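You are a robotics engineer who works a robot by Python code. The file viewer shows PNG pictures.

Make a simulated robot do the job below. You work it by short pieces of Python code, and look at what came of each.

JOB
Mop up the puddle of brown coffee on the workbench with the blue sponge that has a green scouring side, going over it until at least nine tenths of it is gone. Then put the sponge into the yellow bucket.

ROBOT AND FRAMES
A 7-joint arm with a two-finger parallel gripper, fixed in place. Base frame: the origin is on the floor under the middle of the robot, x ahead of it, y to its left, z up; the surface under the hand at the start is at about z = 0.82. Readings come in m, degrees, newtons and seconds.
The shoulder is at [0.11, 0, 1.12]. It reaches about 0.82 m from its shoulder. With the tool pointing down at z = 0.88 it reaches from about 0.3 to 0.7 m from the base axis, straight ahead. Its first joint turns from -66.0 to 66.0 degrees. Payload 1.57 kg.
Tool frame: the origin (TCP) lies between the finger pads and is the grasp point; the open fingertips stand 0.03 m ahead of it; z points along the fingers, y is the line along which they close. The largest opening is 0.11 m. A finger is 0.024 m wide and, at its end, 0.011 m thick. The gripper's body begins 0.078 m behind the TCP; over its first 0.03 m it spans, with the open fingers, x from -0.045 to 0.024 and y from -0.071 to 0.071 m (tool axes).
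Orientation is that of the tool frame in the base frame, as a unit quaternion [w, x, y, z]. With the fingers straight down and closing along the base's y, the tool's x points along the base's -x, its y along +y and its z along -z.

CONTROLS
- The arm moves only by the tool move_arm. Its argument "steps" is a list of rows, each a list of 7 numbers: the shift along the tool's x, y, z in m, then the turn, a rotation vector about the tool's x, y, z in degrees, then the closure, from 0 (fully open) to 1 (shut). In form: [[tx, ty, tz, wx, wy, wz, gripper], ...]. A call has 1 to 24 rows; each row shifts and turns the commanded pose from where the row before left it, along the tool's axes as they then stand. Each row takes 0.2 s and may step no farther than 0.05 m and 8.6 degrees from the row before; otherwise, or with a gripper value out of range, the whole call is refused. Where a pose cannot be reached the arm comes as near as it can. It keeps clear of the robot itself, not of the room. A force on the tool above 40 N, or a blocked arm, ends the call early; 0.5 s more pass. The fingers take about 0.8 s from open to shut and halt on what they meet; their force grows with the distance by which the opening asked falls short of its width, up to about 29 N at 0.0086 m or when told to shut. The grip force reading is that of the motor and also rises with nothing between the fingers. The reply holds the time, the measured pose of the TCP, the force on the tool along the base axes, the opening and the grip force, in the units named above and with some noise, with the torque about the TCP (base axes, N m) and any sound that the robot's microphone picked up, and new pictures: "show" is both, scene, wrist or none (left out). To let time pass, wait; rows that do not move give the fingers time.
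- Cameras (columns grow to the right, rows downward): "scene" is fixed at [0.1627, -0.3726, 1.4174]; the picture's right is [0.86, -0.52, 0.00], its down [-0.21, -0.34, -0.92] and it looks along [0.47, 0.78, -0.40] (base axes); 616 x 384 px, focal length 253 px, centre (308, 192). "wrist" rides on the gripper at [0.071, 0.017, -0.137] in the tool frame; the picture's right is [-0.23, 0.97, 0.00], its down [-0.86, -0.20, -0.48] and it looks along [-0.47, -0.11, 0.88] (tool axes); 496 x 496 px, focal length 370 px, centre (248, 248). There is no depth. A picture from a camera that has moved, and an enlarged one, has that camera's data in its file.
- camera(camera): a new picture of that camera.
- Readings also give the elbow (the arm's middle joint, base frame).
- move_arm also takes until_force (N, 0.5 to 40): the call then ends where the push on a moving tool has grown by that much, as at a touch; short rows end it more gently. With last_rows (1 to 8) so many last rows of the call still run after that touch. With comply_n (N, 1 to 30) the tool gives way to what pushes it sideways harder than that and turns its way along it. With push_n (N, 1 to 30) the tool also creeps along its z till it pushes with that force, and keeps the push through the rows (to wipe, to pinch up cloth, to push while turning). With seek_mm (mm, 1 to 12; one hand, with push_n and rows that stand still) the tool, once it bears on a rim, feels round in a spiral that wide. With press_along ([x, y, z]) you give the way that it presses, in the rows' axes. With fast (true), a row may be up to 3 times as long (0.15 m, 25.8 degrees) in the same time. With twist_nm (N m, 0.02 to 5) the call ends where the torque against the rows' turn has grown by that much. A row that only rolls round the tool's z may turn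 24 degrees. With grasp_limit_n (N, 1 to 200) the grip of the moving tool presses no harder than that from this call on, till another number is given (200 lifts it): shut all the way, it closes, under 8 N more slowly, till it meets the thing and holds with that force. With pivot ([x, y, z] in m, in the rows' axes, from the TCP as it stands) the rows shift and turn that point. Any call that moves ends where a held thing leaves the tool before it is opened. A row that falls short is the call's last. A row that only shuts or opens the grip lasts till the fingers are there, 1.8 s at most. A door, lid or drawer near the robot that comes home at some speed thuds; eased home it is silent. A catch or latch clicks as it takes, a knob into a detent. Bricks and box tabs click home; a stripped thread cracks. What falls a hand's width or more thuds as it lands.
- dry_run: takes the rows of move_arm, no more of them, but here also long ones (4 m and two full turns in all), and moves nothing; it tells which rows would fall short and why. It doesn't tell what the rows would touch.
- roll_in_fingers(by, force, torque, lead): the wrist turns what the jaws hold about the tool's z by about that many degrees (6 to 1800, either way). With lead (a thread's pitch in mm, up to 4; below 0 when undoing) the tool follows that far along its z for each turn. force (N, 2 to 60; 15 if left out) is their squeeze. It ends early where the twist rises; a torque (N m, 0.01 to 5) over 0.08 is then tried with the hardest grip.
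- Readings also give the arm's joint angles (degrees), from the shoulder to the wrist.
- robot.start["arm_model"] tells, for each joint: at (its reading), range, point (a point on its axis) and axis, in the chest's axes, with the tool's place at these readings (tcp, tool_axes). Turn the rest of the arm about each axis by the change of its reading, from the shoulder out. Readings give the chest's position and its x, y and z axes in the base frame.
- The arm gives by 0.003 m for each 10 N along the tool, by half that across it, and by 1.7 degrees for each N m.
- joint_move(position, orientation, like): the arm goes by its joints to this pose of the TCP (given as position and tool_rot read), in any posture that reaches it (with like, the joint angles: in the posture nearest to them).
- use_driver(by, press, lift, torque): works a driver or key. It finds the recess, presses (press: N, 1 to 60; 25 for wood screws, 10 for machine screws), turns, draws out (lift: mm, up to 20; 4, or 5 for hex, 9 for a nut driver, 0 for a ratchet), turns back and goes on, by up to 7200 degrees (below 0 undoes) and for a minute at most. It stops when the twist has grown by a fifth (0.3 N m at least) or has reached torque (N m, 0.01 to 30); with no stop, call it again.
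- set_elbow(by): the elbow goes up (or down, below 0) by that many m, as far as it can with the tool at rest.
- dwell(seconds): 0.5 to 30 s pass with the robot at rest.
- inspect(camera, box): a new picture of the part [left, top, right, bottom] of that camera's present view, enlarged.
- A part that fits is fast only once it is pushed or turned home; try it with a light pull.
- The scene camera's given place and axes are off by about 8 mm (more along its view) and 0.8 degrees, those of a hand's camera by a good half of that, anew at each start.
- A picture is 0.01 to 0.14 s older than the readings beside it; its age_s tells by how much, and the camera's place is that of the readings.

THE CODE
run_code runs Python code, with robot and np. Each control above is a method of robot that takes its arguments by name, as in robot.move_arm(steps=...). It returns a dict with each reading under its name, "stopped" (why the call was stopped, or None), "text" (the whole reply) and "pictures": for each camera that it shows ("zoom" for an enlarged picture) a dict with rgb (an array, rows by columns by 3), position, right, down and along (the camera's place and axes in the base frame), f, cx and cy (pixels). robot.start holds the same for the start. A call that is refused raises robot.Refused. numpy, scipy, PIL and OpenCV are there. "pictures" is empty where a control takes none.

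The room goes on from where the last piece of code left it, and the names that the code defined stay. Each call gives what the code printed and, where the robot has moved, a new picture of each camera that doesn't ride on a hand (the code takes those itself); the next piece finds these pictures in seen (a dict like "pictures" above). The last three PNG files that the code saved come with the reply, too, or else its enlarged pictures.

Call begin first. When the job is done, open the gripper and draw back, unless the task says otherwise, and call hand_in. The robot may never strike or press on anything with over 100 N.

Request:
begin()

```text
The code runs in /workdir/runs/start0.
time_s: 0.0
position: [0.2427, 0.2666, 1.2766]
tool_rot: [0.0, 0.001, 1.0, 0.0]
wrist_force: [-0.3, -0.3, 0.2]
moment: [0.01, -0.01, -0.01]
grip_width: 0.1102
grip_force: 0.1
joint angles: [-50.5, 5.1, 24.8, 77.4, -2.2, 97.9, 74.9]
elbow: [0.1353, 0.0501, 1.4509]
chest position: [0.1095, -0.0, 1.1201]
chest axes: [[1.0, 0.0, 0.0], [0.0, 1.0, 0.0], [0.0, 0.0, 1.0]]
at 0 s; pictures: scene
```

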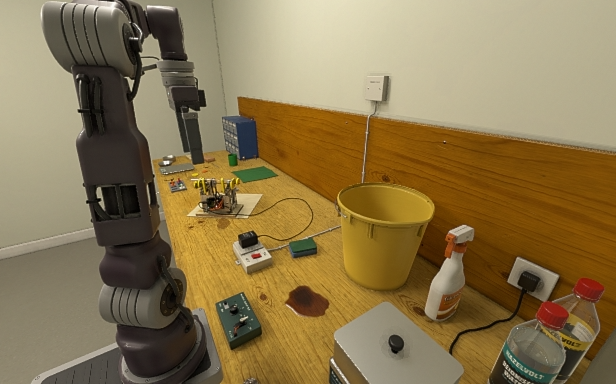

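```python
print(robot.start.keys())
print(robot.start['text'])
print(robot.start['arm_model'])
from PIL import Image
r=robot.camera(camera='wrist')
print({k:v for k,v in r['pictures']['wrist'].items() if k!='rgb'})
Image.fromarray(r['pictures']['wrist']['rgb']).save('w0.png')
r=robot.inspect(camera='scene',box=[200,170,460,350])
print({k:v for k,v in r['pictures']['zoom'].items() if k!='rgb'})
Image.fromarray(r['pictures']['zoom']['rgb']).save('z0.png')
r=robot.inspect(camera='scene',box=[260,220,350,330])
Image.fromarray(r['pictures']['zoom']['rgb']).save('z1.png')
```

```text
dict_keys(['stopped', 'text', 'time_s', 'position', 'tool_rot', 'wrist_force', 'moment', 'grip_width', 'grip_force', 'joint angles', 'elbow', 'chest position', 'chest axes', 'pictures', 'arm_model'])
time_s: 0.0
position: [0.2427, 0.2666, 1.2766]
tool_rot: [0.0, 0.001, 1.0, 0.0]
wrist_force: [-0.3, -0.3, 0.2]
moment: [0.01, -0.01, -0.01]
grip_width: 0.1102
grip_force: 0.1
joint angles: [-50.5, 5.1, 24.8, 77.4, -2.2, 97.9, 74.9]
elbow: [0.1353, 0.0501, 1.4509]
chest position: [0.1095, -0.0, 1.1201]
chest axes: [[1.0, 0.0, 0.0], [0.0, 1.0, 0.0], [0.0, 0.0, 1.0]]
{'at': [-50.49, 5.13, 24.79, 77.44, -2.17, 97.9, 74.9], 'range': [[-64.0, 64.0], [-84.0, 118.0], [-147.0, 147.0], [2.0, 147.0], [-164.0, 164.0], [-115.0, 115.0], [-172.0, 172.0]], 'point': [[0.0, 0.0, -0.114], [0.0, 0.0, 0.0], [0.0057, 0.007, 0.1005], [0.0259, 0.0492, 0.3329], [0.046, 0.1199, 0.3702], [0.1336, 0.2662, 0.393], [0.1336, 0.2662, 0.329]], 'axis': [[0.0, 0.0, -1.0], [-0.7716, 0.6361, 0.0], [0.0568, 0.0689, 0.996], [-0.9661, 0.2553, 0.0375], [0.258, 0.9563, 0.1374], [-0.9655, 0.2605, 0.0], [0.0, -0.0001, -1.0]], 'slides': [False, False, False, False, False, False, False], 'tcp': [0.1336, 0.2662, 0.156], 'tool_axes': [[-1.0, -0.0001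, 0.0], [-0.0001, 1.0, -0.0001], [0.0, -0.0001, -1.0]]}
{'position': array([0.171 , 0.2812, 1.4131]), 'right': array([ 2.267e-01,  9.740e-01, -5.000e-04]), 'down': array([ 0.855 , -0.1988,  0.4789]), 'along': array([ 0.4664, -0.109 , -0.8779]), 'f': 370.2, 'cx': 248.0, 'cy': 248.0, 'age_s': 0.129}
{'position': array([ 0.1627, -0.3726,  1.4174]), 'right': array([ 0.8562, -0.5167,  0.    ]), 'down': array([-0.2078, -0.3443, -0.9156]), 'along': array([ 0.473 ,  0.7839, -0.4021]), 'f': 540.4, 'cx': 261.1, 'cy': 46.9, 'age_s': 0.136}
at 0 s; pictures: w0.png, z0.png, z1.png
```

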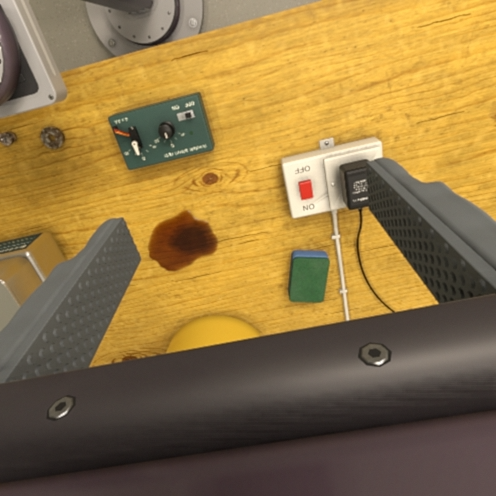

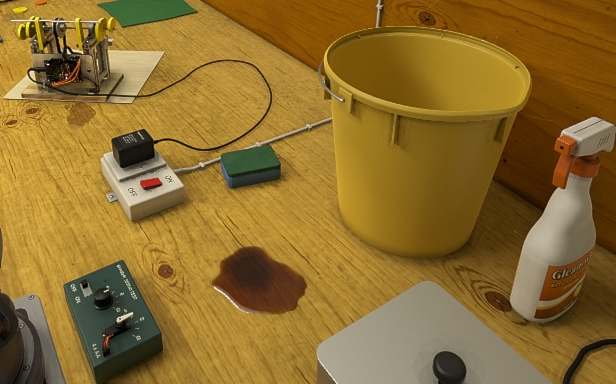

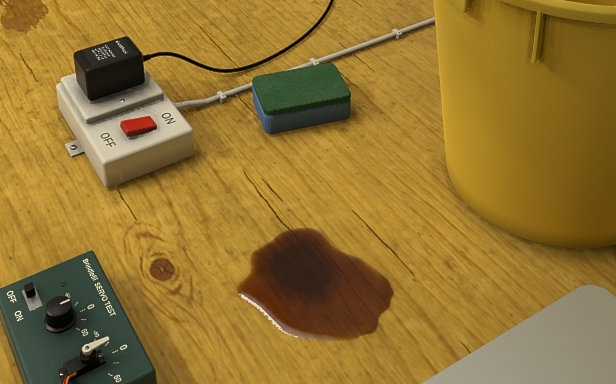

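```python
import cv2
from scipy.spatial.transform import Rotation as Rot
def ray(p,u,v):
    d=np.array(p['along'])+np.array(p['right'])*(u-p['cx'])/p['f']+np.array(p['down'])*(v-p['cy'])/p['f']
    return np.array(p['position']),d/np.linalg.norm(d)
def onz(p,u,v,z):
    o,d=ray(p,u,v); return o+d*(z-o[2])/d[2]
def proj(p,X):
    d=np.array(X)-np.array(p['position'])
    z=d@np.array(p['along'])
    return np.array([p['cx']+p['f']*(d@np.array(p['right']))/z,p['cy']+p['f']*(d@np.array(p['down']))/z])
def tri(*rs):
    A=np.zeros((3,3));b=np.zeros(3)
    for o,d in rs:
        M=np.eye(3)-np.outer(d,d);A+=M;b+=M@o
    X=np.linalg.solve(A,b)
    return X,[round(float(np.linalg.norm(np.cross(X-o,d))),4) for o,d in rs]
np.set_printoptions(precision=4,suppress=True)
W0=robot.camera(camera='wrist')['pictures']['wrist']
S0=robot.camera(camera='scene')['pictures']['scene']
Z1=r['pictures']['zoom']
print({k:v for k,v in Z1.items() if k!='rgb'})
print('knot',tri(ray(W0,210,179),ray(Z1,162,270)))
print('sponge top',tri(ray(W0,308,280),ray(Z1,301,88)))
print('red switch',tri(ray(W0,306,189),ray(Z1,139,123)))
print('puddle',onz(W0,183,241,.82),onz(Z1,317,285,.82))
for uv in [(293,258),(329,259),(324,302),(289,300)]: print(onz(W0,*uv,.85))
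for uv in [(252,77),(332,62),(351,95),(266,114)]: print(onz(Z1,*uv,.85))
z=robot.inspect(camera='wrist',box=[130,130,390,390])['pictures']['zoom']
Image.fromarray(z['rgb']).save('z0.png')
z2=robot.inspect(camera='scene',box=[320,160,460,310])['pictures']['zoom']
Image.fromarray(z2['rgb']).save('z1.png')
```

```text
{'position': array([ 0.1627, -0.3726,  1.4174]), 'right': array([ 0.8562, -0.5167,  0.    ]), 'down': array([-0.2078, -0.3443, -0.9156]), 'along': array([ 0.473 ,  0.7839, -0.4021]), 'f': 884.2, 'cx': 318.5, 'cy': -97.7, 'age_s': 0.136}
knot (array([0.3407, 0.1775, 0.8296]), [0.0015, 0.0015])
sponge top (array([0.5492, 0.302 , 0.8626]), [0.0013, 0.0013])
red switch (array([0.378 , 0.324 , 0.8705]), [0.0008, 0.0008])
puddle [0.4455 0.0965 0.82  ] [0.4482 0.1031 0.82  ]
[0.5076 0.2838 0.85  ]
[0.5239 0.3452 0.85  ]
[0.6153 0.3244 0.85  ]
[0.5958 0.261  0.85  ]
[0.5204 0.3619 0.85  ]
[0.6112 0.3411 0.85  ]
[0.5957 0.278  0.85  ]
[0.5028 0.296  0.85  ]
at 0 s; pictures: z0.png, z1.png
```

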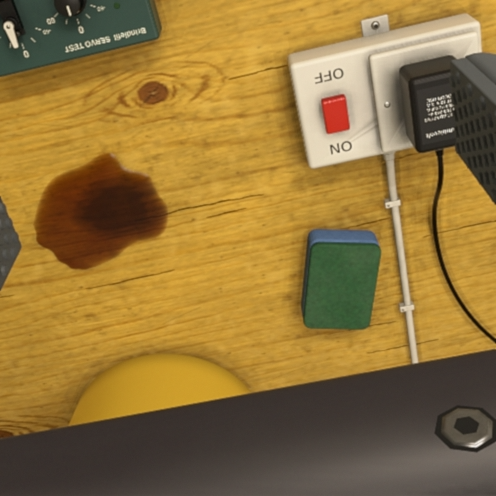

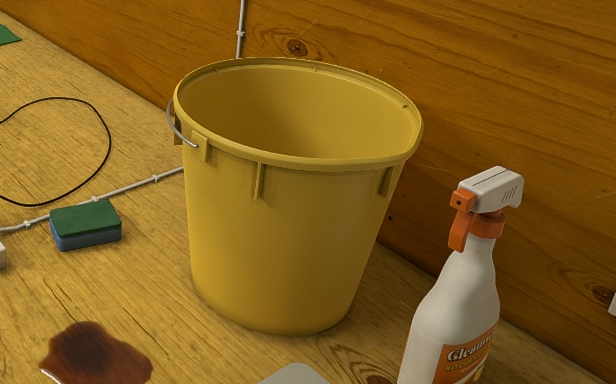

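```python
from scipy.optimize import least_squares
base=[(192,287),(205,305),(230,323),(262,334),(290,336),(320,331),(342,318)]
P=np.array([onz(z2,*uv,.825)[:2] for uv in base])
def fitc(P):
    s=least_squares(lambda q:np.linalg.norm(P-q[:2],axis=1)-q[2],[*P.mean(0),.1]); return s.x,np.abs(s.fun).max()
print('base',fitc(P))
rim=[(174,100),(185,78),(215,62),(260,57),(320,63),(370,76),(405,97),(423,125),(412,152),(380,163),(320,165),(260,156),(210,136),(185,118)]
for z in [1.0,1.03,1.05,1.07,1.09,1.11]:
    P=np.array([onz(z2,*uv,z)[:2] for uv in rim]);print(z,fitc(P))
for n,uv,zz in [('tester',(216,303),.86),('tester',(243,291),.86),('tester',(262,326),.86),('tester',(230,342),.86),('tin',(386,301),.92),('tin',(334,333),.92),('tin',(462,368),.92)]:
    print(n,onz(S0,*uv,zz))
for uv in [(109,116),(199,92),(215,150),(127,171),(45,232),(62,260),(282,160),(293,218)]: print(uv,onz(W0,*uv,.85),onz(W0,*uv,.92))
```

```text
base (array([0.7172, 0.1051, 0.1062]), np.float64(0.0008015542795435648))
1.0 (array([0.8656, 0.2251, 0.1802]), np.float64(0.005629693855454615))
1.03 (array([0.815 , 0.1821, 0.1672]), np.float64(0.005225068033966523))
1.05 (array([0.7814, 0.1535, 0.1586]), np.float64(0.00495531748506442))
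1.07 (array([0.7477, 0.1248, 0.15  ]), np.float64(0.004685566936198371))
1.09 (array([0.714 , 0.0962, 0.1413]), np.float64(0.004415816386889149))
1.11 (array([0.6803, 0.0676, 0.1327]), np.float64(0.004146065840961777))
tester [0.2119 0.1968 0.86  ]
tester [0.2889 0.2009 0.86  ]
tester [0.2932 0.0648 0.86  ]
tester [0.2136 0.0637 0.86  ]
tin [ 0.5671 -0.0748  0.92  ]
tin [ 0.4056 -0.0784  0.92  ]
tin [ 0.5695 -0.2622  0.92  ]
(109, 116) [0.212  0.0643 0.85  ] [0.2069 0.0913 0.92  ]
(199, 92) [0.2107 0.2008 0.85  ] [0.2058 0.2108 0.92  ]
(215, 150) [0.2942 0.2009 0.85  ] [0.2789 0.2109 0.92  ]
(127, 171) [0.2946 0.0588 0.85  ] [0.2792 0.0865 0.92  ]
(45, 232) [ 0.3623 -0.1165  0.85  ] [ 0.3385 -0.0671  0.92  ]
(62, 260) [ 0.4193 -0.1138  0.85  ] [ 0.3885 -0.0647  0.92  ]
(282, 160) [0.3322 0.2969 0.85  ] [0.3122 0.295  0.92  ]
(293, 218) [0.4318 0.2969 0.85  ] [0.3994 0.2949 0.92  ]
at 0 s; pictures: none, as the robot has not moved
```

```python
def q2R(q): return Rot.from_quat([q[1],q[2],q[3],q[0]])
def R2q(R):
    q=R.as_quat(); return [float(q[3]),float(q[0]),float(q[1]),float(q[2])]
RD=Rot.from_matrix(np.diag([-1.,1,-1]))
def down(yaw=0,tilt=0):
    # yaw about base z; tilt>0 points the fingers outward (along yaw direction)
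    return Rot.from_euler('z',yaw,degrees=True)*Rot.from_euler('y',-tilt,degrees=True)*RD
state={'r':robot.start,'g':0.0}
def pose():
    r=state['r']; return np.array(r['position']),q2R(r['tool_rot'])
def rows_to(p0,R0,p1,R1,g,step=.03,ang=6):
    p1=np.array(p1,float)
    rv=(R0.inv()*R1).as_rotvec()
    n=int(max(1,np.ceil(np.linalg.norm(p1-p0)/step),np.ceil(np.degrees(np.linalg.norm(rv))/ang)))
    rows=[];R=R0
    for i in range(n):
        t=R.inv().apply((p1-p0)/n)
        rows.append([*map(float,t),*map(float,np.degrees(rv/n)),float(g)])
        R=R*Rot.from_rotvec(rv/n)
    return rows
def brief(r):
    print('t',r['time_s'],'p',r['position'],'q',r['tool_rot'],'F',r['wrist_force'],'M',r['moment'],'w',r['grip_width'],'gf',r['grip_force'],'stop',r['stopped'])
def mv(rows,quiet=False,**k):
    r=robot.move_arm(steps=rows,**k); state['r']=r
    if not quiet: brief(r)
    return r
def go(p,R=None,g=None,step=.03,ang=6,**k):
    p0,R0=pose()
    if R is None:R=R0
    if g is None:g=state['g']
    state['g']=g
    rows=rows_to(p0,R0,p,R,g,step,ang)
    for i in range(0,len(rows),24):
        r=mv(rows[i:i+24],**k)
        if r['stopped']: print(r['text']);break
    return r
def dry(p,R,p0=None,R0=None):
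    a,b=pose()
    if p0 is not None:a=np.array(p0)
    if R0 is not None:b=R0
    print(robot.dry_run(steps=rows_to(a,b,p,R,state['g'],.1,20))['text'])
def wpic(name='w.png',box=None):
    p=robot.camera(camera='wrist')['pictures']['wrist'] if box is None else robot.inspect(camera='wrist',box=box)['pictures']['zoom']
    Image.fromarray(p['rgb']).save(name);return p
def spic(name='s.png',box=None):
    p=robot.camera(camera='scene')['pictures']['scene'] if box is None else robot.inspect(camera='scene',box=box)['pictures']['zoom']
    Image.fromarray(p['rgb']).save(name);return p
dry([.53,.315,1.02],down(-13.5))
dry([.555,.305,.86],down(-13.5))
```

```text
every row is in reach
every row is in reach
at 0 s; pictures: scene
```

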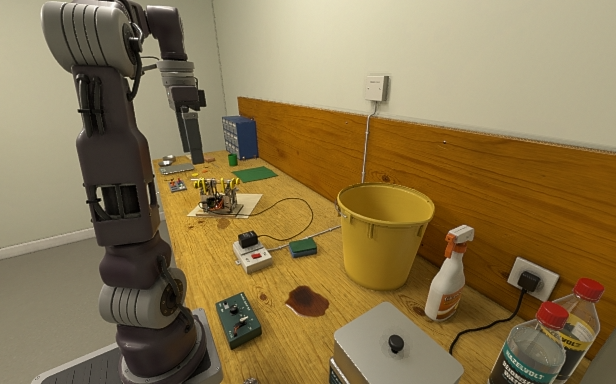

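```python
go([.42,.32,1.15],down(-13.5))
Wa=wpic('w1.png')
go([.53,.315,1.02],down(-13.5))
Wb=wpic('w2.png')
print(state['r']['text'])
```

```text
t 2.2 p [0.4196, 0.3194, 1.1484] q [0.001, 0.116, 0.993, -0.001] F [0.0, -0.2, -0.1] M [0.03, -0.02, 0.0] w 0.1102 gf 0.0 stop None
t 4.0 p [0.5294, 0.3152, 1.0215] q [-0.001, 0.116, 0.993, 0.002] F [-0.1, -0.5, -1.3] M [-0.02, 0.03, -0.01] w 0.1102 gf 0.0 stop None
time_s: 4.0
position: [0.5294, 0.3152, 1.0215]
tool_rot: [-0.001, 0.116, 0.993, 0.002]
wrist_force: [-0.1, -0.5, -1.3]
moment: [-0.02, 0.03, -0.01]
grip_width: 0.1102
grip_force: 0.0
joint angles: [-35.3, 51.6, 15.6, 57.9, -12.6, 71.9, 62.4]
elbow: [0.3332, 0.1702, 1.3099]
joints allow a turn about the tool's z of: [130.0, -260.0]
chest position: [0.1095, -0.0, 1.1201]
chest axes: [[1.0, 0.0, 0.0], [0.0, 1.0, 0.0], [0.0, 0.0, 1.0]]
at 4 s; pictures: scene, w1.png, w2.png
```

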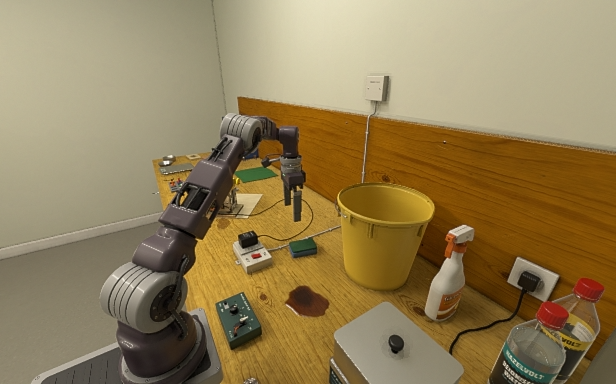

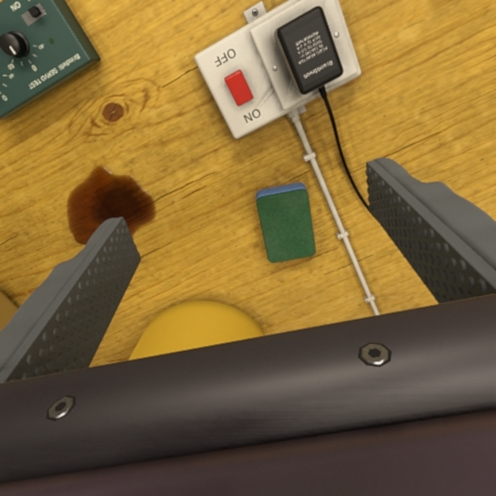

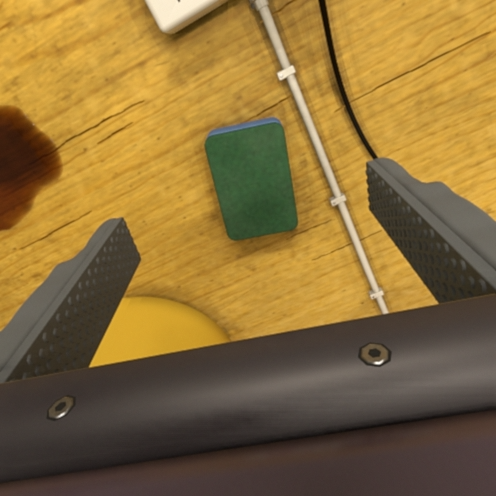

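```python
def green(p,roi=None):
    im=p['rgb'].astype(int)
    m=((im[...,1]>im[...,0]+12)&(im[...,1]>im[...,2]+8)).astype(np.uint8)
    n,l,st,c=cv2.connectedComponentsWithStats(m)
    u,v=np.round(proj(p,[.555,.305,.853])).astype(int)
    k=l[v,u]
    cs,_=cv2.findContours((l==k).astype(np.uint8),cv2.RETR_EXTERNAL,cv2.CHAIN_APPROX_NONE)
    return max(cs,key=len)[:,0,:]
for zz in [.845,.85,.855,.86]:
    for p in (W0,Wa,Wb):
        c=green(p);P=np.array([onz(p,u+.5,v+.5,zz)[:2] for u,v in c])
        print(zz,np.round(np.hstack(cv2.minAreaRect((P*1000).astype(np.float32))),1))
print('clip1',tri(ray(W0,336,236),ray(Wa,309,157),ray(Wb,287,73)))
print('clip2',tri(ray(W0,343,291),ray(Wa,342,235),ray(Wb,338,201)))
print('knot',tri(ray(W0,210,179),ray(Wa,113,112)))
wpic('z0.png',[170,80,370,280])
```

```text
0.845 [564.1 303.3  63.9  94.8  75.5]
0.845 [563.3 302.4  63.8  97.1  74.9]
0.845 [562.4 304.2  65.6  98.   75. ]
0.85 [560.6 303.1  63.4  93.9  75.5]
0.85 [560.9 302.9  63.1  96.   74.9]
0.85 [560.9 304.9  64.5  96.5  75. ]
0.855 [557.2 302.9  62.8  93.1  75.5]
0.855 [558.5 303.5  62.4  94.9  74.9]
0.855 [559.3 305.6  63.5  94.9  75. ]
0.86 [553.7 302.7  62.2  92.3  75.5]
0.86 [556.1 304.   61.6  93.8  74.9]
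0.86 [557.7 306.3  62.4  93.3  75. ]
clip1 (array([0.4947, 0.3659, 0.8265]), [0.0003, 0.0019, 0.0018])
clip2 (array([0.6191, 0.3658, 0.8227]), [0.0001, 0.0016, 0.0016])
knot (array([0.3425, 0.1775, 0.8277]), [0.0004, 0.0004])
at 4 s; pictures: z0.png
```

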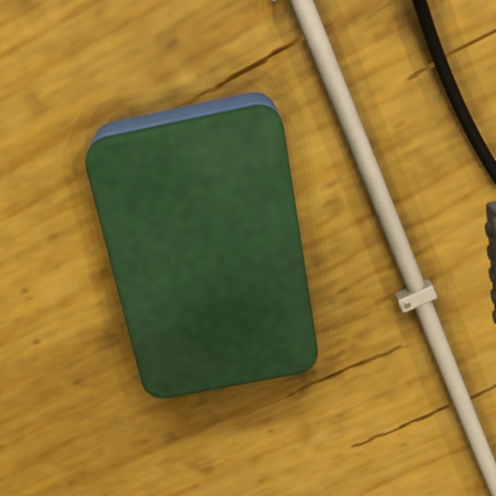

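```python
SP=np.array([.561,.3045]);RS=down(-15)
go([*SP,.91],RS,g=.7)
Wc=wpic('w1.png')
r=go([*SP,.868],RS,step=.003,until_force=2)
print(r['text'])
spic('z0.png',[260,190,350,280])
go([*SP,.91],RS)
# thickness from the scene zoom
a=onz(Z1,269,134,.82);print(a)
for h in (.025,.03,.035): print(h,proj(Z1,a+[0,0,h]))
```

```text
t 5.3 p [0.5616, 0.3039, 0.9081] q [0.0, 0.131, 0.991, -0.003] F [-0.1, -0.6, -0.7] M [-0.04, 0.0, 0.01] w 0.0331 gf 0.0 stop None
t 8.2 p [0.5618, 0.3065, 0.8814] q [0.002, 0.131, 0.991, 0.0] F [0.1, -0.5, 0.3] M [0.01, -0.01, -0.01] w 0.0331 gf 0.2 stop stopped in row 12: the force on the tool changed by as much as was asked; the commanded pose now lies on the row's line, as far along as the tool got
time_s: 8.2
position: [0.5618, 0.3065, 0.8814]
tool_rot: [0.002, 0.131, 0.991, 0.0]
wrist_force: [0.1, -0.5, 0.3]
moment: [0.01, -0.01, -0.01]
grip_width: 0.0331
grip_force: 0.2
joint angles: [-34.0, 66.8, 12.6, 57.2, -14.0, 57.2, 61.7]
elbow: [0.3708, 0.1832, 1.228]
joints allow a turn about the tool's z of: [130.0, -260.0]
chest position: [0.1095, -0.0, 1.1201]
chest axes: [[1.0, 0.0, 0.0], [0.0, 1.0, 0.0], [0.0, 0.0, 1.0]]
stopped in row 12: the force on the tool changed by as much as was asked; the commanded pose now lies on the row's line, as far along as the tool got
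time_s: 8.2
position: [0.5618, 0.3065, 0.8814]
tool_rot: [0.002, 0.131, 0.991, 0.0]
wrist_force: [0.1, -0.5, 0.3]
moment: [0.01, -0.01, -0.01]
grip_width: 0.0331
grip_force: 0.2
joint angles: [-34.0, 66.8, 12.6, 57.2, -14.0, 57.2, 61.7]
elbow: [0.3708, 0.1832, 1.228]
joints allow a turn about the tool's z of: [130.0, -260.0]
chest position: [0.1095, -0.0, 1.1201]
chest axes: [[1.0, 0.0, 0.0], [0.0, 1.0, 0.0], [0.0, 0.0, 1.0]]
stopped in row 12: the force on the tool changed by as much as was asked; the commanded pose now lies on the row's line, as far along as the tool got
t 8.9 p [0.5597, 0.304, 0.9104] q [-0.002, 0.13, 0.991, 0.002] F [0.2, -1.1, 0.5] M [-0.04, 0.0, 0.01] w 0.0331 gf 0.1 stop None
[0.5076 0.2998 0.82  ]
0.025 [268.3953 114.5519]
0.03 [268.2856 110.6088]
0.035 [268.1754 106.6484]
at 9 s; pictures: scene, w1.png, z0.png
```

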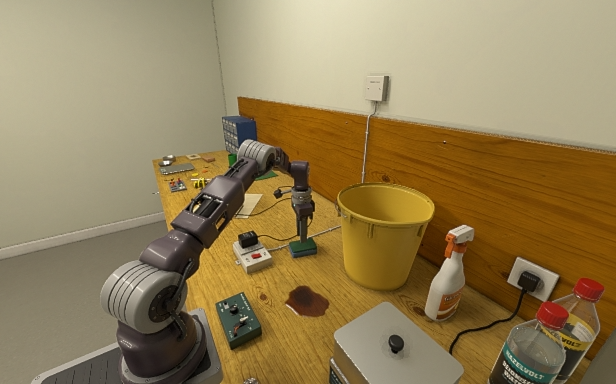

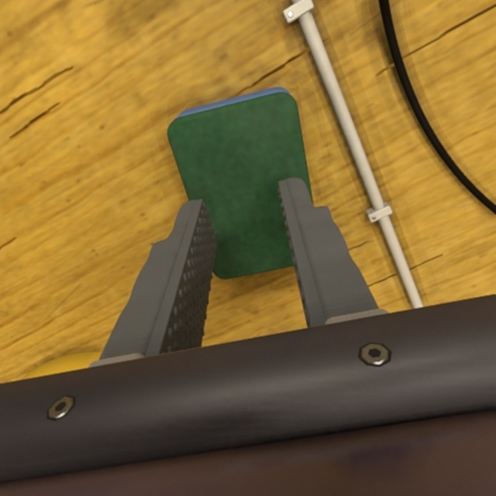

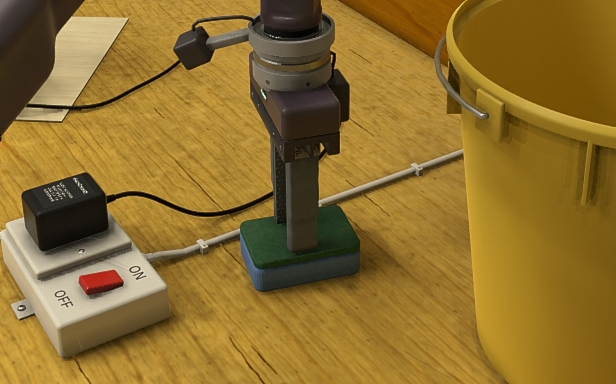

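```python
c=green(Wc);P=np.array([onz(Wc,u+.5,v+.5,.851)[:2] for u,v in c])
print(np.round(np.hstack(cv2.minAreaRect((P*1000).astype(np.float32))),1))
SP=np.array([.5605,.305])
go([*SP,.905],RS,g=.18)
mv([[0,0,0,0,0,0,.18]]*2)
r=go([*SP,.8635],RS,step=.005,until_force=4)
wpic('w1.png');spic('z0.png',[270,200,340,270]);
```

```text
[562.5 304.1  66.4  98.5  75.2]
t 9.8 p [0.5603, 0.3047, 0.9052] q [0.0, 0.131, 0.991, 0.0] F [-0.3, 0.2, 0.6] M [0.0, 0.02, -0.02] w 0.09 gf 0.0 stop None
t 10.3 p [0.5602, 0.3047, 0.9052] q [0.0, 0.131, 0.991, 0.0] F [0.1, -0.4, 1.2] M [-0.01, 0.0, 0.02] w 0.09 gf 0.1 stop None
t 12.7 p [0.5612, 0.3036, 0.8638] q [0.0, 0.131, 0.991, 0.0] F [0.6, 0.6, -0.6] M [0.0, 0.03, 0.0] w 0.09 gf 0.0 stop None
at 13 s; pictures: scene, w1.png, z0.png
```

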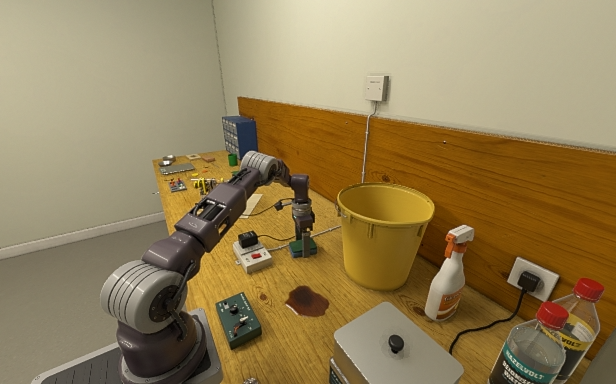

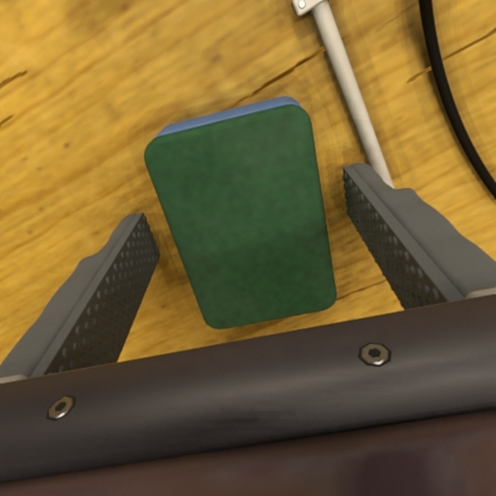

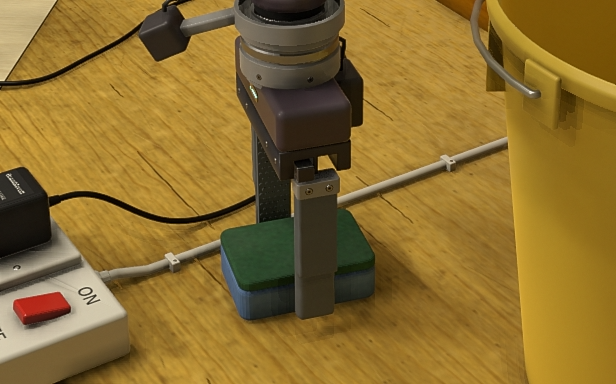

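```python
state['g']=1.0
r=mv([[0,0,0,0,0,0,1]],grasp_limit_n=16)
r=mv([[0,0,0,0,0,0,1]]*3)
print('grip pose',r['position'])
GP=np.array(r['position'])
wpic('w1.png')
go([*GP[:2],.93],RS,step=.015)
Wd=wpic('w2.png');spic('z0.png',[265,185,345,265]);
```

```text
t 16.1 p [0.5617, 0.3039, 0.8631] q [0.001, 0.131, 0.991, 0.0] F [0.4, 0.0, 2.7] M [-0.01, -0.05, 0.0] w 0.0358 gf 9.9 stop None
t 16.9 p [0.5618, 0.3038, 0.8635] q [0.001, 0.132, 0.991, 0.0] F [-0.1, 0.1, 3.1] M [-0.04, 0.0, 0.0] w 0.0332 gf 10.6 stop None
grip pose [0.5618, 0.3038, 0.8635]
t 18.6 p [0.5619, 0.3045, 0.9293] q [0.001, 0.13, 0.992, -0.002] F [-0.8, 0.4, -0.8] M [-0.04, 0.01, -0.02] w 0.027 gf 14.0 stop None
at 19 s; pictures: scene, w1.png, w2.png, z0.png
```

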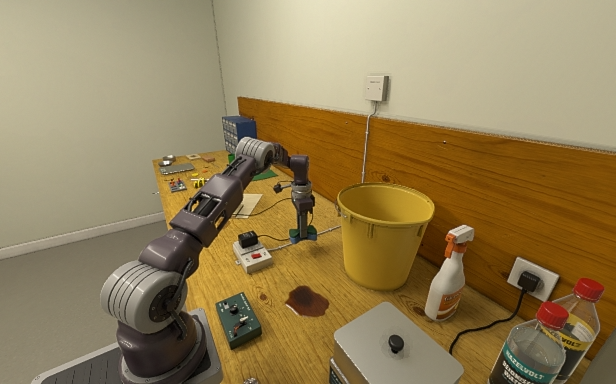

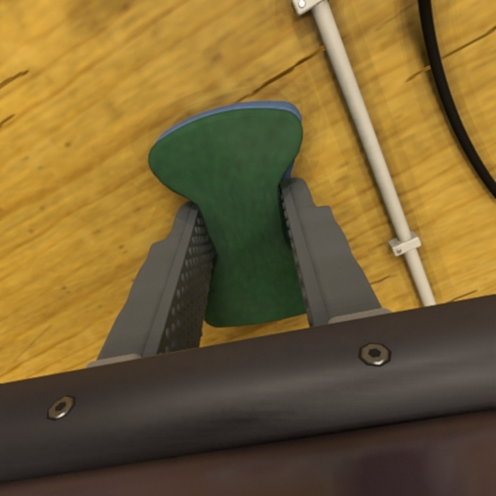

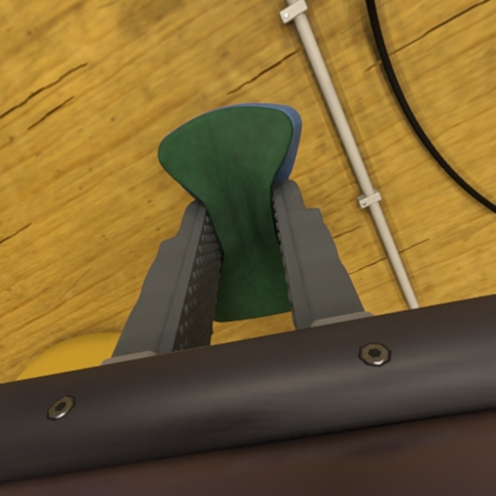

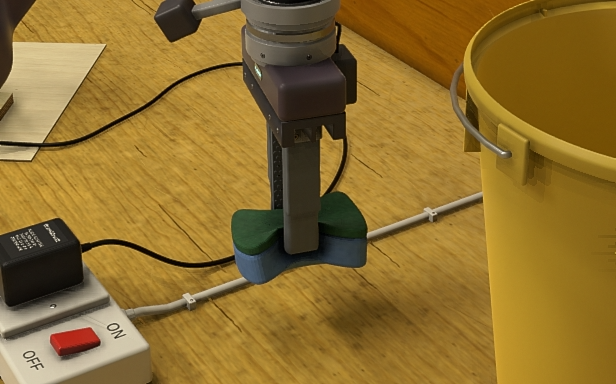

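```python
go([*GP[:2],.875],RS,step=.015)
go([*GP[:2],.865],RS,step=.004,until_force=3)
for g in (.7,.6,.5,.4,.3,.2):
    r=mv([[0,0,0,0,0,0,g]]*2)
state['g']=.2
We=wpic('w1.png');spic('z0.png',[270,200,340,270]);
```

```text
t 19.8 p [0.5621, 0.3025, 0.8751] q [-0.002, 0.131, 0.991, 0.004] F [0.4, -0.3, 0.8] M [-0.03, 0.01, -0.02] w 0.0268 gf 14.2 stop None
t 21.1 p [0.5606, 0.3033, 0.871] q [0.0, 0.131, 0.991, -0.002] F [0.8, 0.3, 2.6] M [0.01, 0.01, 0.0] w 0.0269 gf 14.3 stop stopped in row 3: the force on the tool changed by as much as was asked; the commanded pose now lies on the row's line, as far along as the tool got
time_s: 21.1
position: [0.5606, 0.3033, 0.871]
tool_rot: [0.0, 0.131, 0.991, -0.002]
wrist_force: [0.8, 0.3, 2.6]
moment: [0.01, 0.01, 0.0]
grip_width: 0.0269
grip_force: 14.3
joint angles: [-34.4, 68.0, 11.4, 57.2, -13.1, 56.1, 61.2]
elbow: [0.3704, 0.1853, 1.2215]
joints allow a turn about the tool's z of: [130.0, -260.0]
chest position: [0.1095, -0.0, 1.1201]
chest axes: [[1.0, 0.0, 0.0], [0.0, 1.0, 0.0], [0.0, 0.0, 1.0]]
stopped in row 3: the force on the tool changed by as much as was asked; the commanded pose now lies on the row's line, as far along as the tool got
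t 22.4 p [0.5604, 0.3032, 0.8709] q [0.0, 0.131, 0.991, -0.003] F [-0.1, 0.9, 0.0] M [0.01, -0.02, 0.01] w 0.0359 gf 9.1 stop None
t 23.2 p [0.5604, 0.3032, 0.8709] q [0.0, 0.131, 0.991, -0.003] F [0.0, -0.4, 0.0] M [-0.02, 0.01, -0.02] w 0.0463 gf 5.6 stop None
t 24.4 p [0.5604, 0.3032, 0.8708] q [0.0, 0.131, 0.991, -0.003] F [-0.2, -0.1, -1.1] M [0.01, 0.0, 0.02] w 0.0562 gf 3.5 stop None
t 25.2 p [0.5604, 0.3032, 0.8709] q [0.0, 0.131, 0.991, -0.003] F [0.0, 0.9, 0.0] M [0.01, -0.02, -0.02] w 0.0663 gf 0.0 stop None
t 26.0 p [0.5604, 0.3032, 0.8709] q [0.0, 0.131, 0.991, -0.003] F [0.6, -0.4, 0.3] M [-0.03, 0.0, 0.02] w 0.0772 gf 0.0 stop None
t 26.8 p [0.5604, 0.3032, 0.8709] q [0.0, 0.131, 0.991, -0.003] F [0.0, -0.7, -0.4] M [-0.02, 0.02, -0.03] w 0.0879 gf 0.1 stop None
at 27 s; pictures: scene, w1.png, z0.png
```

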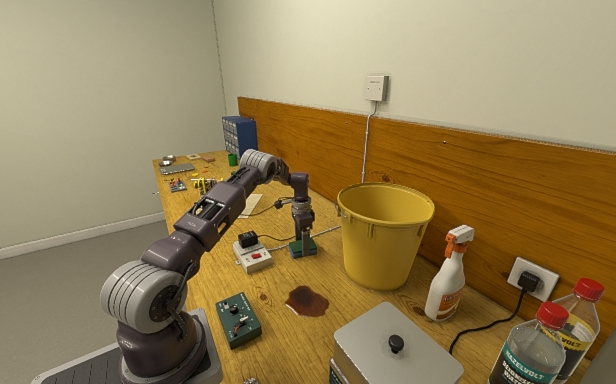

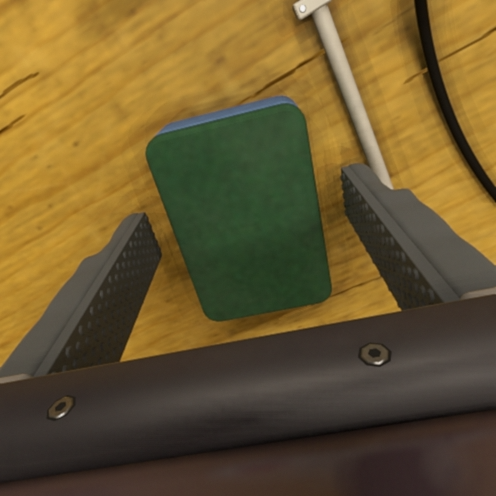

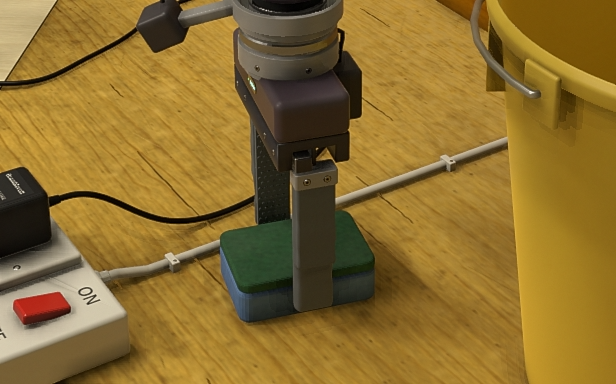

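```python
go([.5615,.3042,.8615],RS,step=.004,until_force=4)
for g in (.35,.45,.52,.58):
    r=mv([[0,0,0,0,0,0,g]]*2)
state['g']=.58
GP=np.array(r['position'])
go([*GP[:2],.93],RS,step=.015)
Wd=wpic('w2.png');spic('z0.png',[265,185,345,265]);
```

```text
t 27.9 p [0.5619, 0.306, 0.8611] q [0.002, 0.131, 0.991, 0.001] F [-0.6, -0.7, -0.3] M [-0.01, -0.01, -0.02] w 0.0879 gf 0.0 stop None
t 30.0 p [0.5618, 0.306, 0.8611] q [0.002, 0.131, 0.991, 0.001] F [-0.1, -0.4, 0.5] M [0.01, 0.0, 0.01] w 0.0763 gf 0.0 stop None
t 31.0 p [0.5619, 0.306, 0.8612] q [0.002, 0.131, 0.991, 0.001] F [-0.3, -0.3, -0.1] M [0.02, 0.0, -0.02] w 0.0612 gf 2.7 stop None
t 32.0 p [0.5619, 0.3059, 0.8615] q [0.002, 0.131, 0.991, 0.001] F [0.7, -0.2, -0.7] M [0.0, 0.01, 0.0] w 0.0543 gf 4.4 stop None
t 33.2 p [0.5621, 0.3053, 0.86] q [0.002, 0.131, 0.991, 0.001] F [0.0, 0.6, 0.5] M [0.02, 0.01, -0.01] w 0.0479 gf 6.4 stop None
t 34.6 p [0.5621, 0.3044, 0.9307] q [-0.004, 0.131, 0.991, 0.0] F [-0.4, 0.7, 0.5] M [0.02, -0.01, -0.02] w 0.0478 gf 6.0 stop None
at 35 s; pictures: scene, w2.png, z0.png
```

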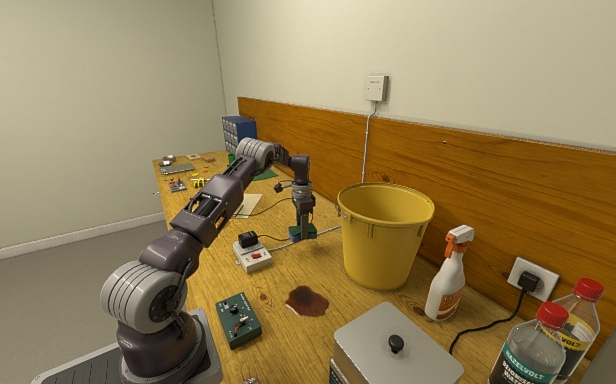

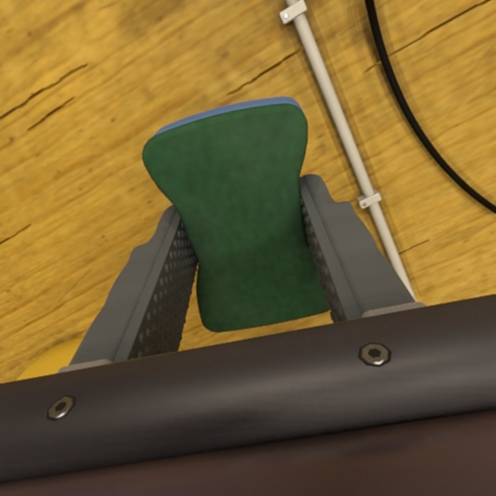

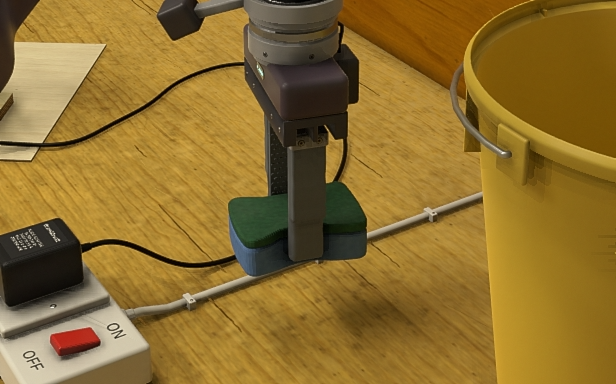

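```python
go([.50,.27,.98],down(-5))
go([.47,.10,1.0],down(0))
VIEW=([.47,.10,1.0],down(0))
Wp=wpic('w1.png')
def topview(p,x0=.32,x1=.60,y0=-.05,y1=.25,z=.821,res=.0005):
    xs=np.arange(x1,x0,-res);ys=np.arange(y1,y0,-res)
    X,Y=np.meshgrid(xs,ys,indexing='ij')
    d=np.stack([X,Y,np.full_like(X,z)],-1)-np.array(p['position'])
    zz=d@np.array(p['along'])
    u=p['cx']+p['f']*(d@np.array(p['right']))/zz-.5;v=p['cy']+p['f']*(d@np.array(p['down']))/zz-.5
    im=cv2.remap(p['rgb'],u.astype(np.float32),v.astype(np.float32),cv2.INTER_LINEAR)
    return im
def grid(im,x0=.32,x1=.60,y0=-.05,y1=.25,res=.0005):
    im=im.copy()
    for x in np.arange(.35,x1,.05):
        i=int((x1-x)/res);cv2.line(im,(0,i),(12,i),(255,255,255),1);cv2.putText(im,'%.2f'%x,(14,i+4),0,.4,(255,255,255),1)
        for y in np.arange(0,y1,.05):
            j=int((y1-y)/res);cv2.drawMarker(im,(j,i),(0,0,255),0,6,1)
    for y in np.arange(0,y1,.05):
        j=int((y1-y)/res);cv2.putText(im,'%.2f'%y,(j-14,14),0,.4,(255,255,255),1)
    return im
Image.fromarray(np.hstack([grid(topview(W0)),grid(topview(Wp))])).save('top.png')
```

```text
t 35.7 p [0.5003, 0.2691, 0.9807] q [0.005, 0.041, 0.999, 0.0] F [-0.2, 0.0, 0.4] M [0.01, 0.0, 0.01] w 0.0478 gf 6.3 stop None
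t 37.4 p [0.4693, 0.1017, 0.9997] q [-0.002, 0.001, 1.0, 0.0] F [-0.1, 0.1, 0.2] M [-0.02, -0.01, -0.02] w 0.0478 gf 5.9 stop None
at 37 s; pictures: scene, w1.png, top.png
```

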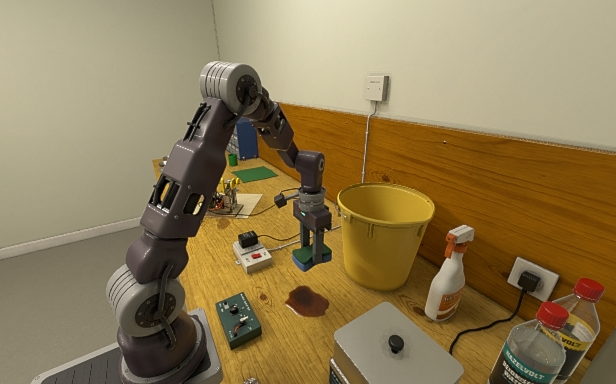

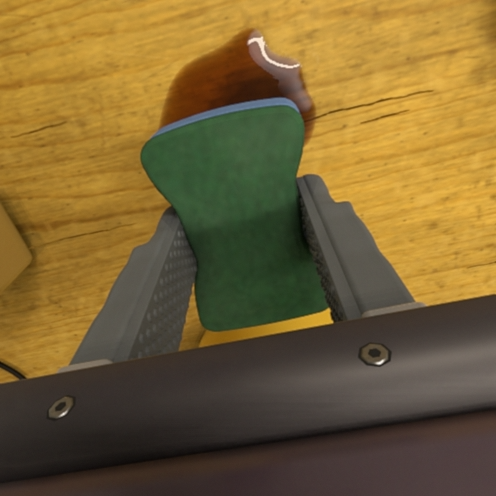

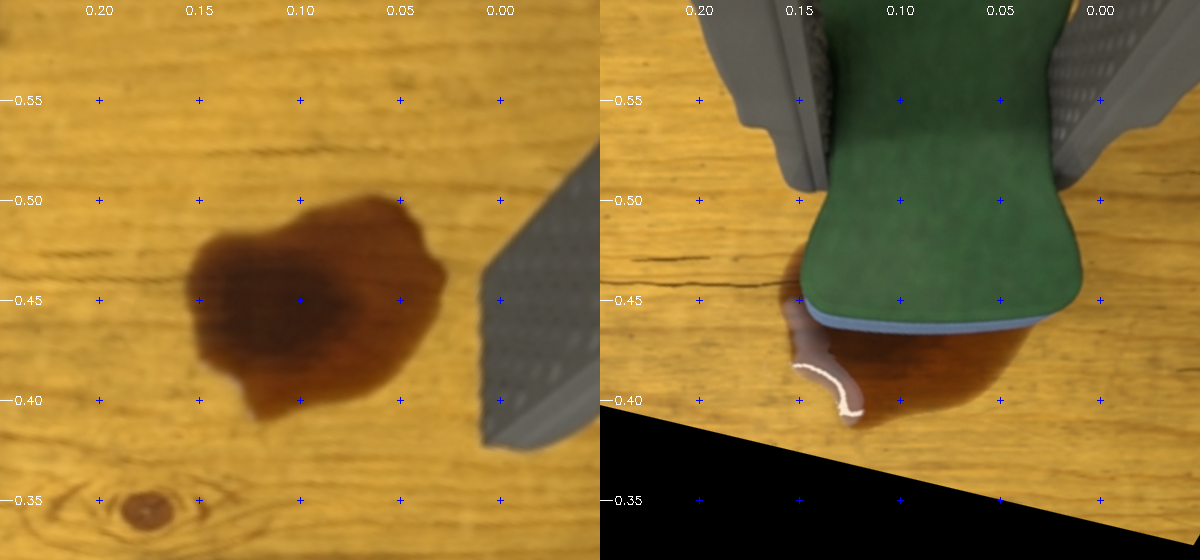

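```python
R0=down(0)
go([.445,.20,.93],R0)
go([.445,.20,.872],R0,step=.015)
F0=np.array(robot.dwell(seconds=1)['wrist_force']);print('F0',F0)
for z in (.866,.863,.861,.859,.857):
    r=go([.445,.20,z],R0,step=.003,quiet=True)
    d=robot.dwell(seconds=.6);state['r']=d;brief(d)
    if d['wrist_force'][2]-F0[2]>4: break
wpic('w1.png');spic('z0.png',[255,240,345,325]);
```

```text
t 39.0 p [0.445, 0.2, 0.93] q [-0.001, 0.002, 1.0, 0.0] F [0.6, 0.2, -0.3] M [-0.01, -0.02, -0.01] w 0.0478 gf 6.2 stop None
t 40.3 p [0.4449, 0.1995, 0.8707] q [-0.001, -0.002, 1.0, 0.0] F [-0.2, 0.2, -0.4] M [0.01, -0.04, 0.04] w 0.0478 gf 5.9 stop None
F0 [ 0.8  0.5 -0.8]
t 42.7 p [0.4463, 0.2009, 0.8664] q [-0.001, -0.002, 1.0, 0.0] F [0.2, -0.5, 0.8] M [0.0, 0.02, 0.0] w 0.0478 gf 6.3 stop None
t 43.9 p [0.444, 0.1996, 0.8643] q [0.002, 0.002, 1.0, -0.002] F [0.2, 0.2, -0.4] M [-0.02, 0.04, -0.02] w 0.0478 gf 6.4 stop None
t 45.2 p [0.4447, 0.2002, 0.8606] q [0.0, 0.002, 1.0, 0.004] F [-1.1, -1.0, 1.3] M [-0.03, 0.06, 0.02] w 0.0479 gf 6.3 stop None
t 46.5 p [0.4451, 0.2002, 0.8595] q [0.001, -0.003, 1.0, -0.003] F [-0.8, -0.4, 2.8] M [0.0, 0.03, -0.02] w 0.0483 gf 6.0 stop None
t 47.6 p [0.4454, 0.2007, 0.858] q [-0.002, 0.001, 1.0, 0.004] F [-1.0, -0.4, 5.0] M [-0.01, 0.0, 0.0] w 0.0483 gf 7.2 stop None
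at 48 s; pictures: scene, w1.png, z0.png
```

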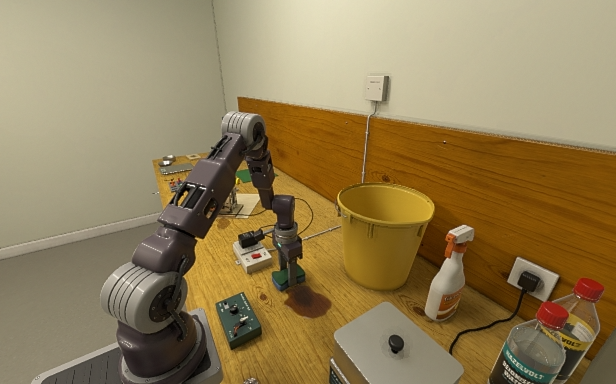

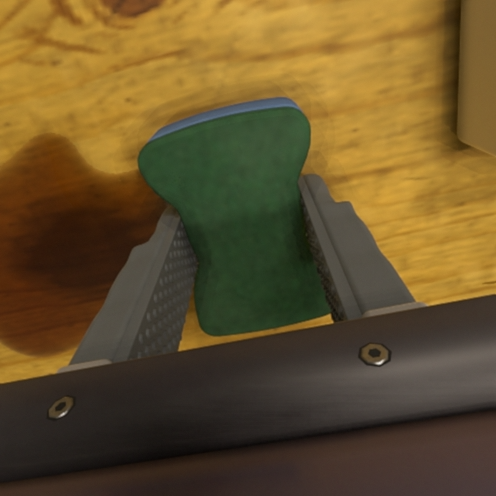

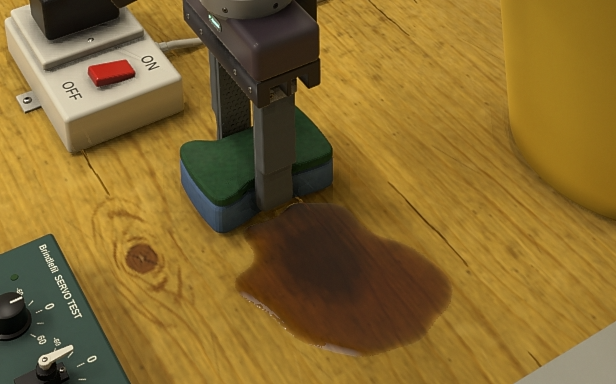

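```python
ZW=.8588
for y in (.17,.14,.11):
    r=go([.445,y,ZW],R0,step=.004)
wpic('w1.png');spic('z0.png',[255,250,345,335]);
```

```text
t 49.6 p [0.4454, 0.1707, 0.8584] q [0.002, 0.001, 1.0, 0.002] F [0.3, 2.3, 4.1] M [0.11, 0.0, -0.01] w 0.0486 gf 5.5 stop None
t 51.6 p [0.4445, 0.1378, 0.8595] q [-0.003, 0.0, 1.0, -0.003] F [-0.4, 2.3, 2.5] M [0.09, 0.04, 0.02] w 0.0486 gf 6.0 stop None
t 53.3 p [0.4458, 0.1102, 0.8583] q [0.001, 0.0, 1.0, -0.001] F [0.3, 2.1, 2.6] M [0.1, -0.03, 0.0] w 0.0486 gf 5.9 stop None
at 53 s; pictures: scene, w1.png, z0.png
```

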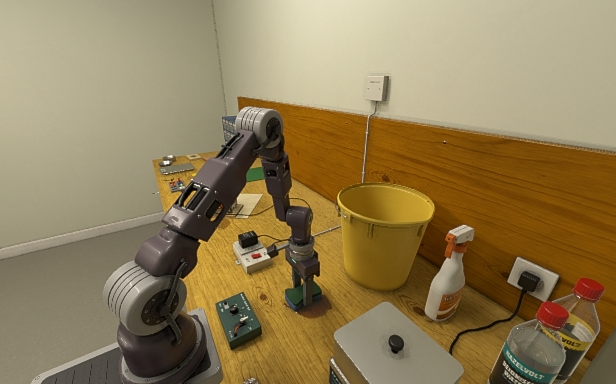

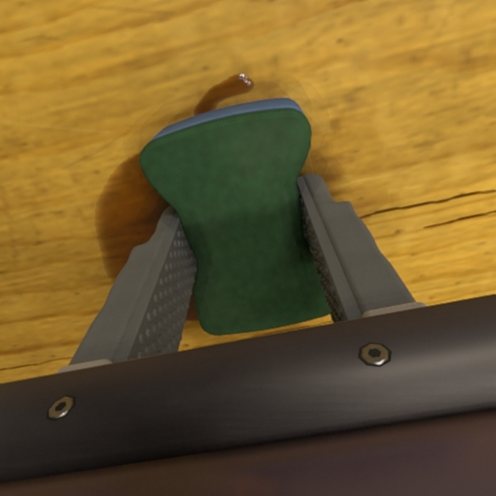

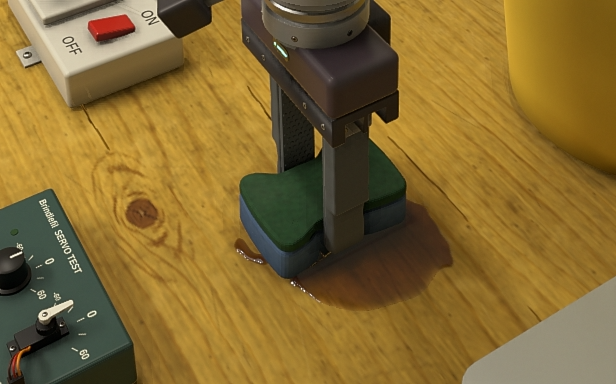

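```python
for y in (.08,.055,.03):
    r=go([.445,y,ZW],R0,step=.004)
spic('z0.png',[255,250,345,335])
r=go([.472,.03,ZW],R0,step=.004)
for y in (.07,.11,.15):
    r=go([.472,y,ZW],R0,step=.004)
wpic('w1.png');spic('z1.png',[255,250,345,335]);
```

```text
t 55.3 p [0.4456, 0.0803, 0.8596] q [0.001, 0.0, 1.0, 0.0] F [-0.1, 0.7, 2.5] M [0.07, 0.04, 0.01] w 0.0482 gf 7.1 stop None
t 57.1 p [0.4443, 0.0559, 0.8584] q [0.002, -0.001, 1.0, 0.0] F [0.2, 2.2, 2.8] M [0.07, 0.0, 0.0] w 0.0482 gf 6.9 stop None
t 58.8 p [0.4454, 0.0292, 0.8604] q [0.001, -0.001, 1.0, 0.0] F [0.5, 1.7, 2.5] M [0.08, 0.0, 0.03] w 0.0481 gf 6.2 stop None
t 60.5 p [0.4704, 0.0306, 0.8578] q [-0.004, 0.001, 1.0, -0.001] F [-2.6, 0.1, 3.7] M [-0.03, 0.04, 0.02] w 0.0483 gf 6.0 stop None
t 62.9 p [0.4745, 0.0688, 0.8588] q [0.0, 0.003, 1.0, 0.0] F [-0.2, -2.0, 2.1] M [-0.02, 0.0, -0.02] w 0.0485 gf 6.2 stop None
t 65.5 p [0.4727, 0.1108, 0.8596] q [0.001, -0.003, 1.0, -0.002] F [-0.2, -1.6, 3.0] M [-0.05, 0.01, -0.01] w 0.0485 gf 6.2 stop None
t 67.9 p [0.4708, 0.1486, 0.859] q [0.002, 0.002, 1.0, 0.0] F [-0.1, -1.8, 1.7] M [-0.04, 0.02, -0.02] w 0.0485 gf 6.1 stop None
at 68 s; pictures: scene, z0.png, w1.png, z1.png
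```

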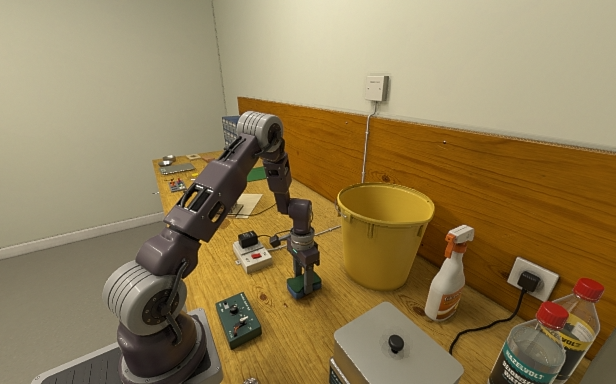

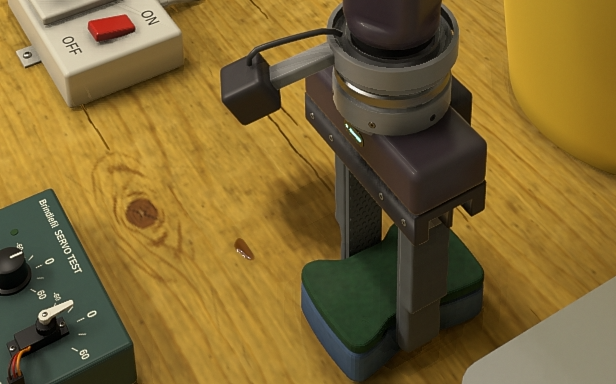

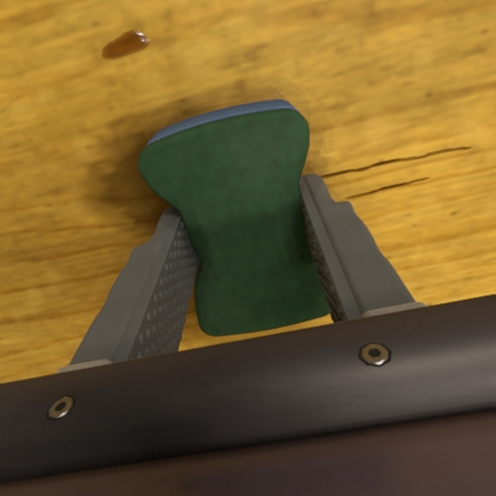

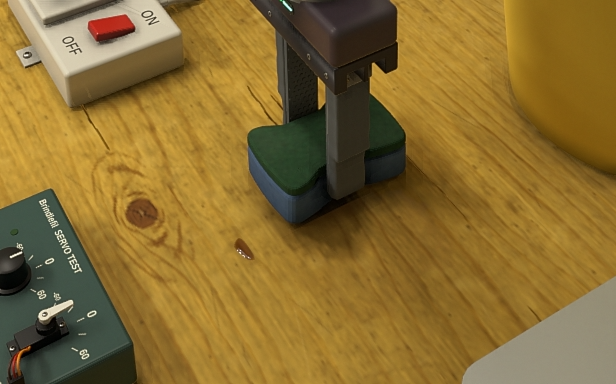

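```python
r=go([.47,.165,ZW],R0,step=.004)
r=go([.42,.165,ZW],R0,step=.004)
for y in (.12,.08,.04):
    r=go([.42,y,ZW],R0,step=.004)
r=go([.44,.06,ZW],R0,step=.004)
r=go([.44,.06,.90],R0,step=.008)
r=go([.47,.20,.98],R0,step=.02)
Wq=wpic('w1.png');Zq=spic('z1.png',[255,250,345,335]);
```

```text
t 69.3 p [0.4694, 0.1648, 0.8583] q [0.0, -0.002, 1.0, -0.001] F [0.0, -2.9, 3.6] M [-0.06, 0.03, 0.01] w 0.0485 gf 6.4 stop None
t 72.3 p [0.4199, 0.1664, 0.8588] q [0.0, 0.001, 1.0, 0.004] F [3.3, 0.2, 3.5] M [-0.03, -0.02, -0.04] w 0.0484 gf 6.7 stop None
t 75.2 p [0.4197, 0.1202, 0.8575] q [-0.002, -0.001, 1.0, 0.002] F [0.0, 2.6, 4.4] M [0.05, -0.01, 0.0] w 0.0486 gf 6.3 stop None
t 77.8 p [0.4198, 0.0781, 0.8593] q [0.002, 0.0, 1.0, -0.002] F [-0.5, 0.7, 2.5] M [0.03, 0.01, 0.0] w 0.0486 gf 5.8 stop None
t 80.2 p [0.4184, 0.0399, 0.858] q [0.002, -0.001, 1.0, -0.002] F [-0.6, 1.4, 2.8] M [0.12, 0.0, -0.02] w 0.0486 gf 6.0 stop None
t 82.1 p [0.4408, 0.0582, 0.8599] q [-0.005, 0.0, 1.0, -0.001] F [-1.9, -0.9, 2.0] M [-0.03, 0.03, 0.02] w 0.0486 gf 6.5 stop None
t 83.7 p [0.4416, 0.061, 0.8986] q [0.0, 0.0, 1.0, 0.003] F [-0.5, -0.1, 0.1] M [0.0, -0.01, 0.01] w 0.0485 gf 6.4 stop None
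t 86.0 p [0.4689, 0.2011, 0.9807] q [0.003, 0.001, 1.0, -0.001] F [0.1, 0.5, -0.3] M [0.01, 0.02, 0.0] w 0.0485 gf 6.1 stop None
at 86 s; pictures: scene, w1.png, z1.png
```

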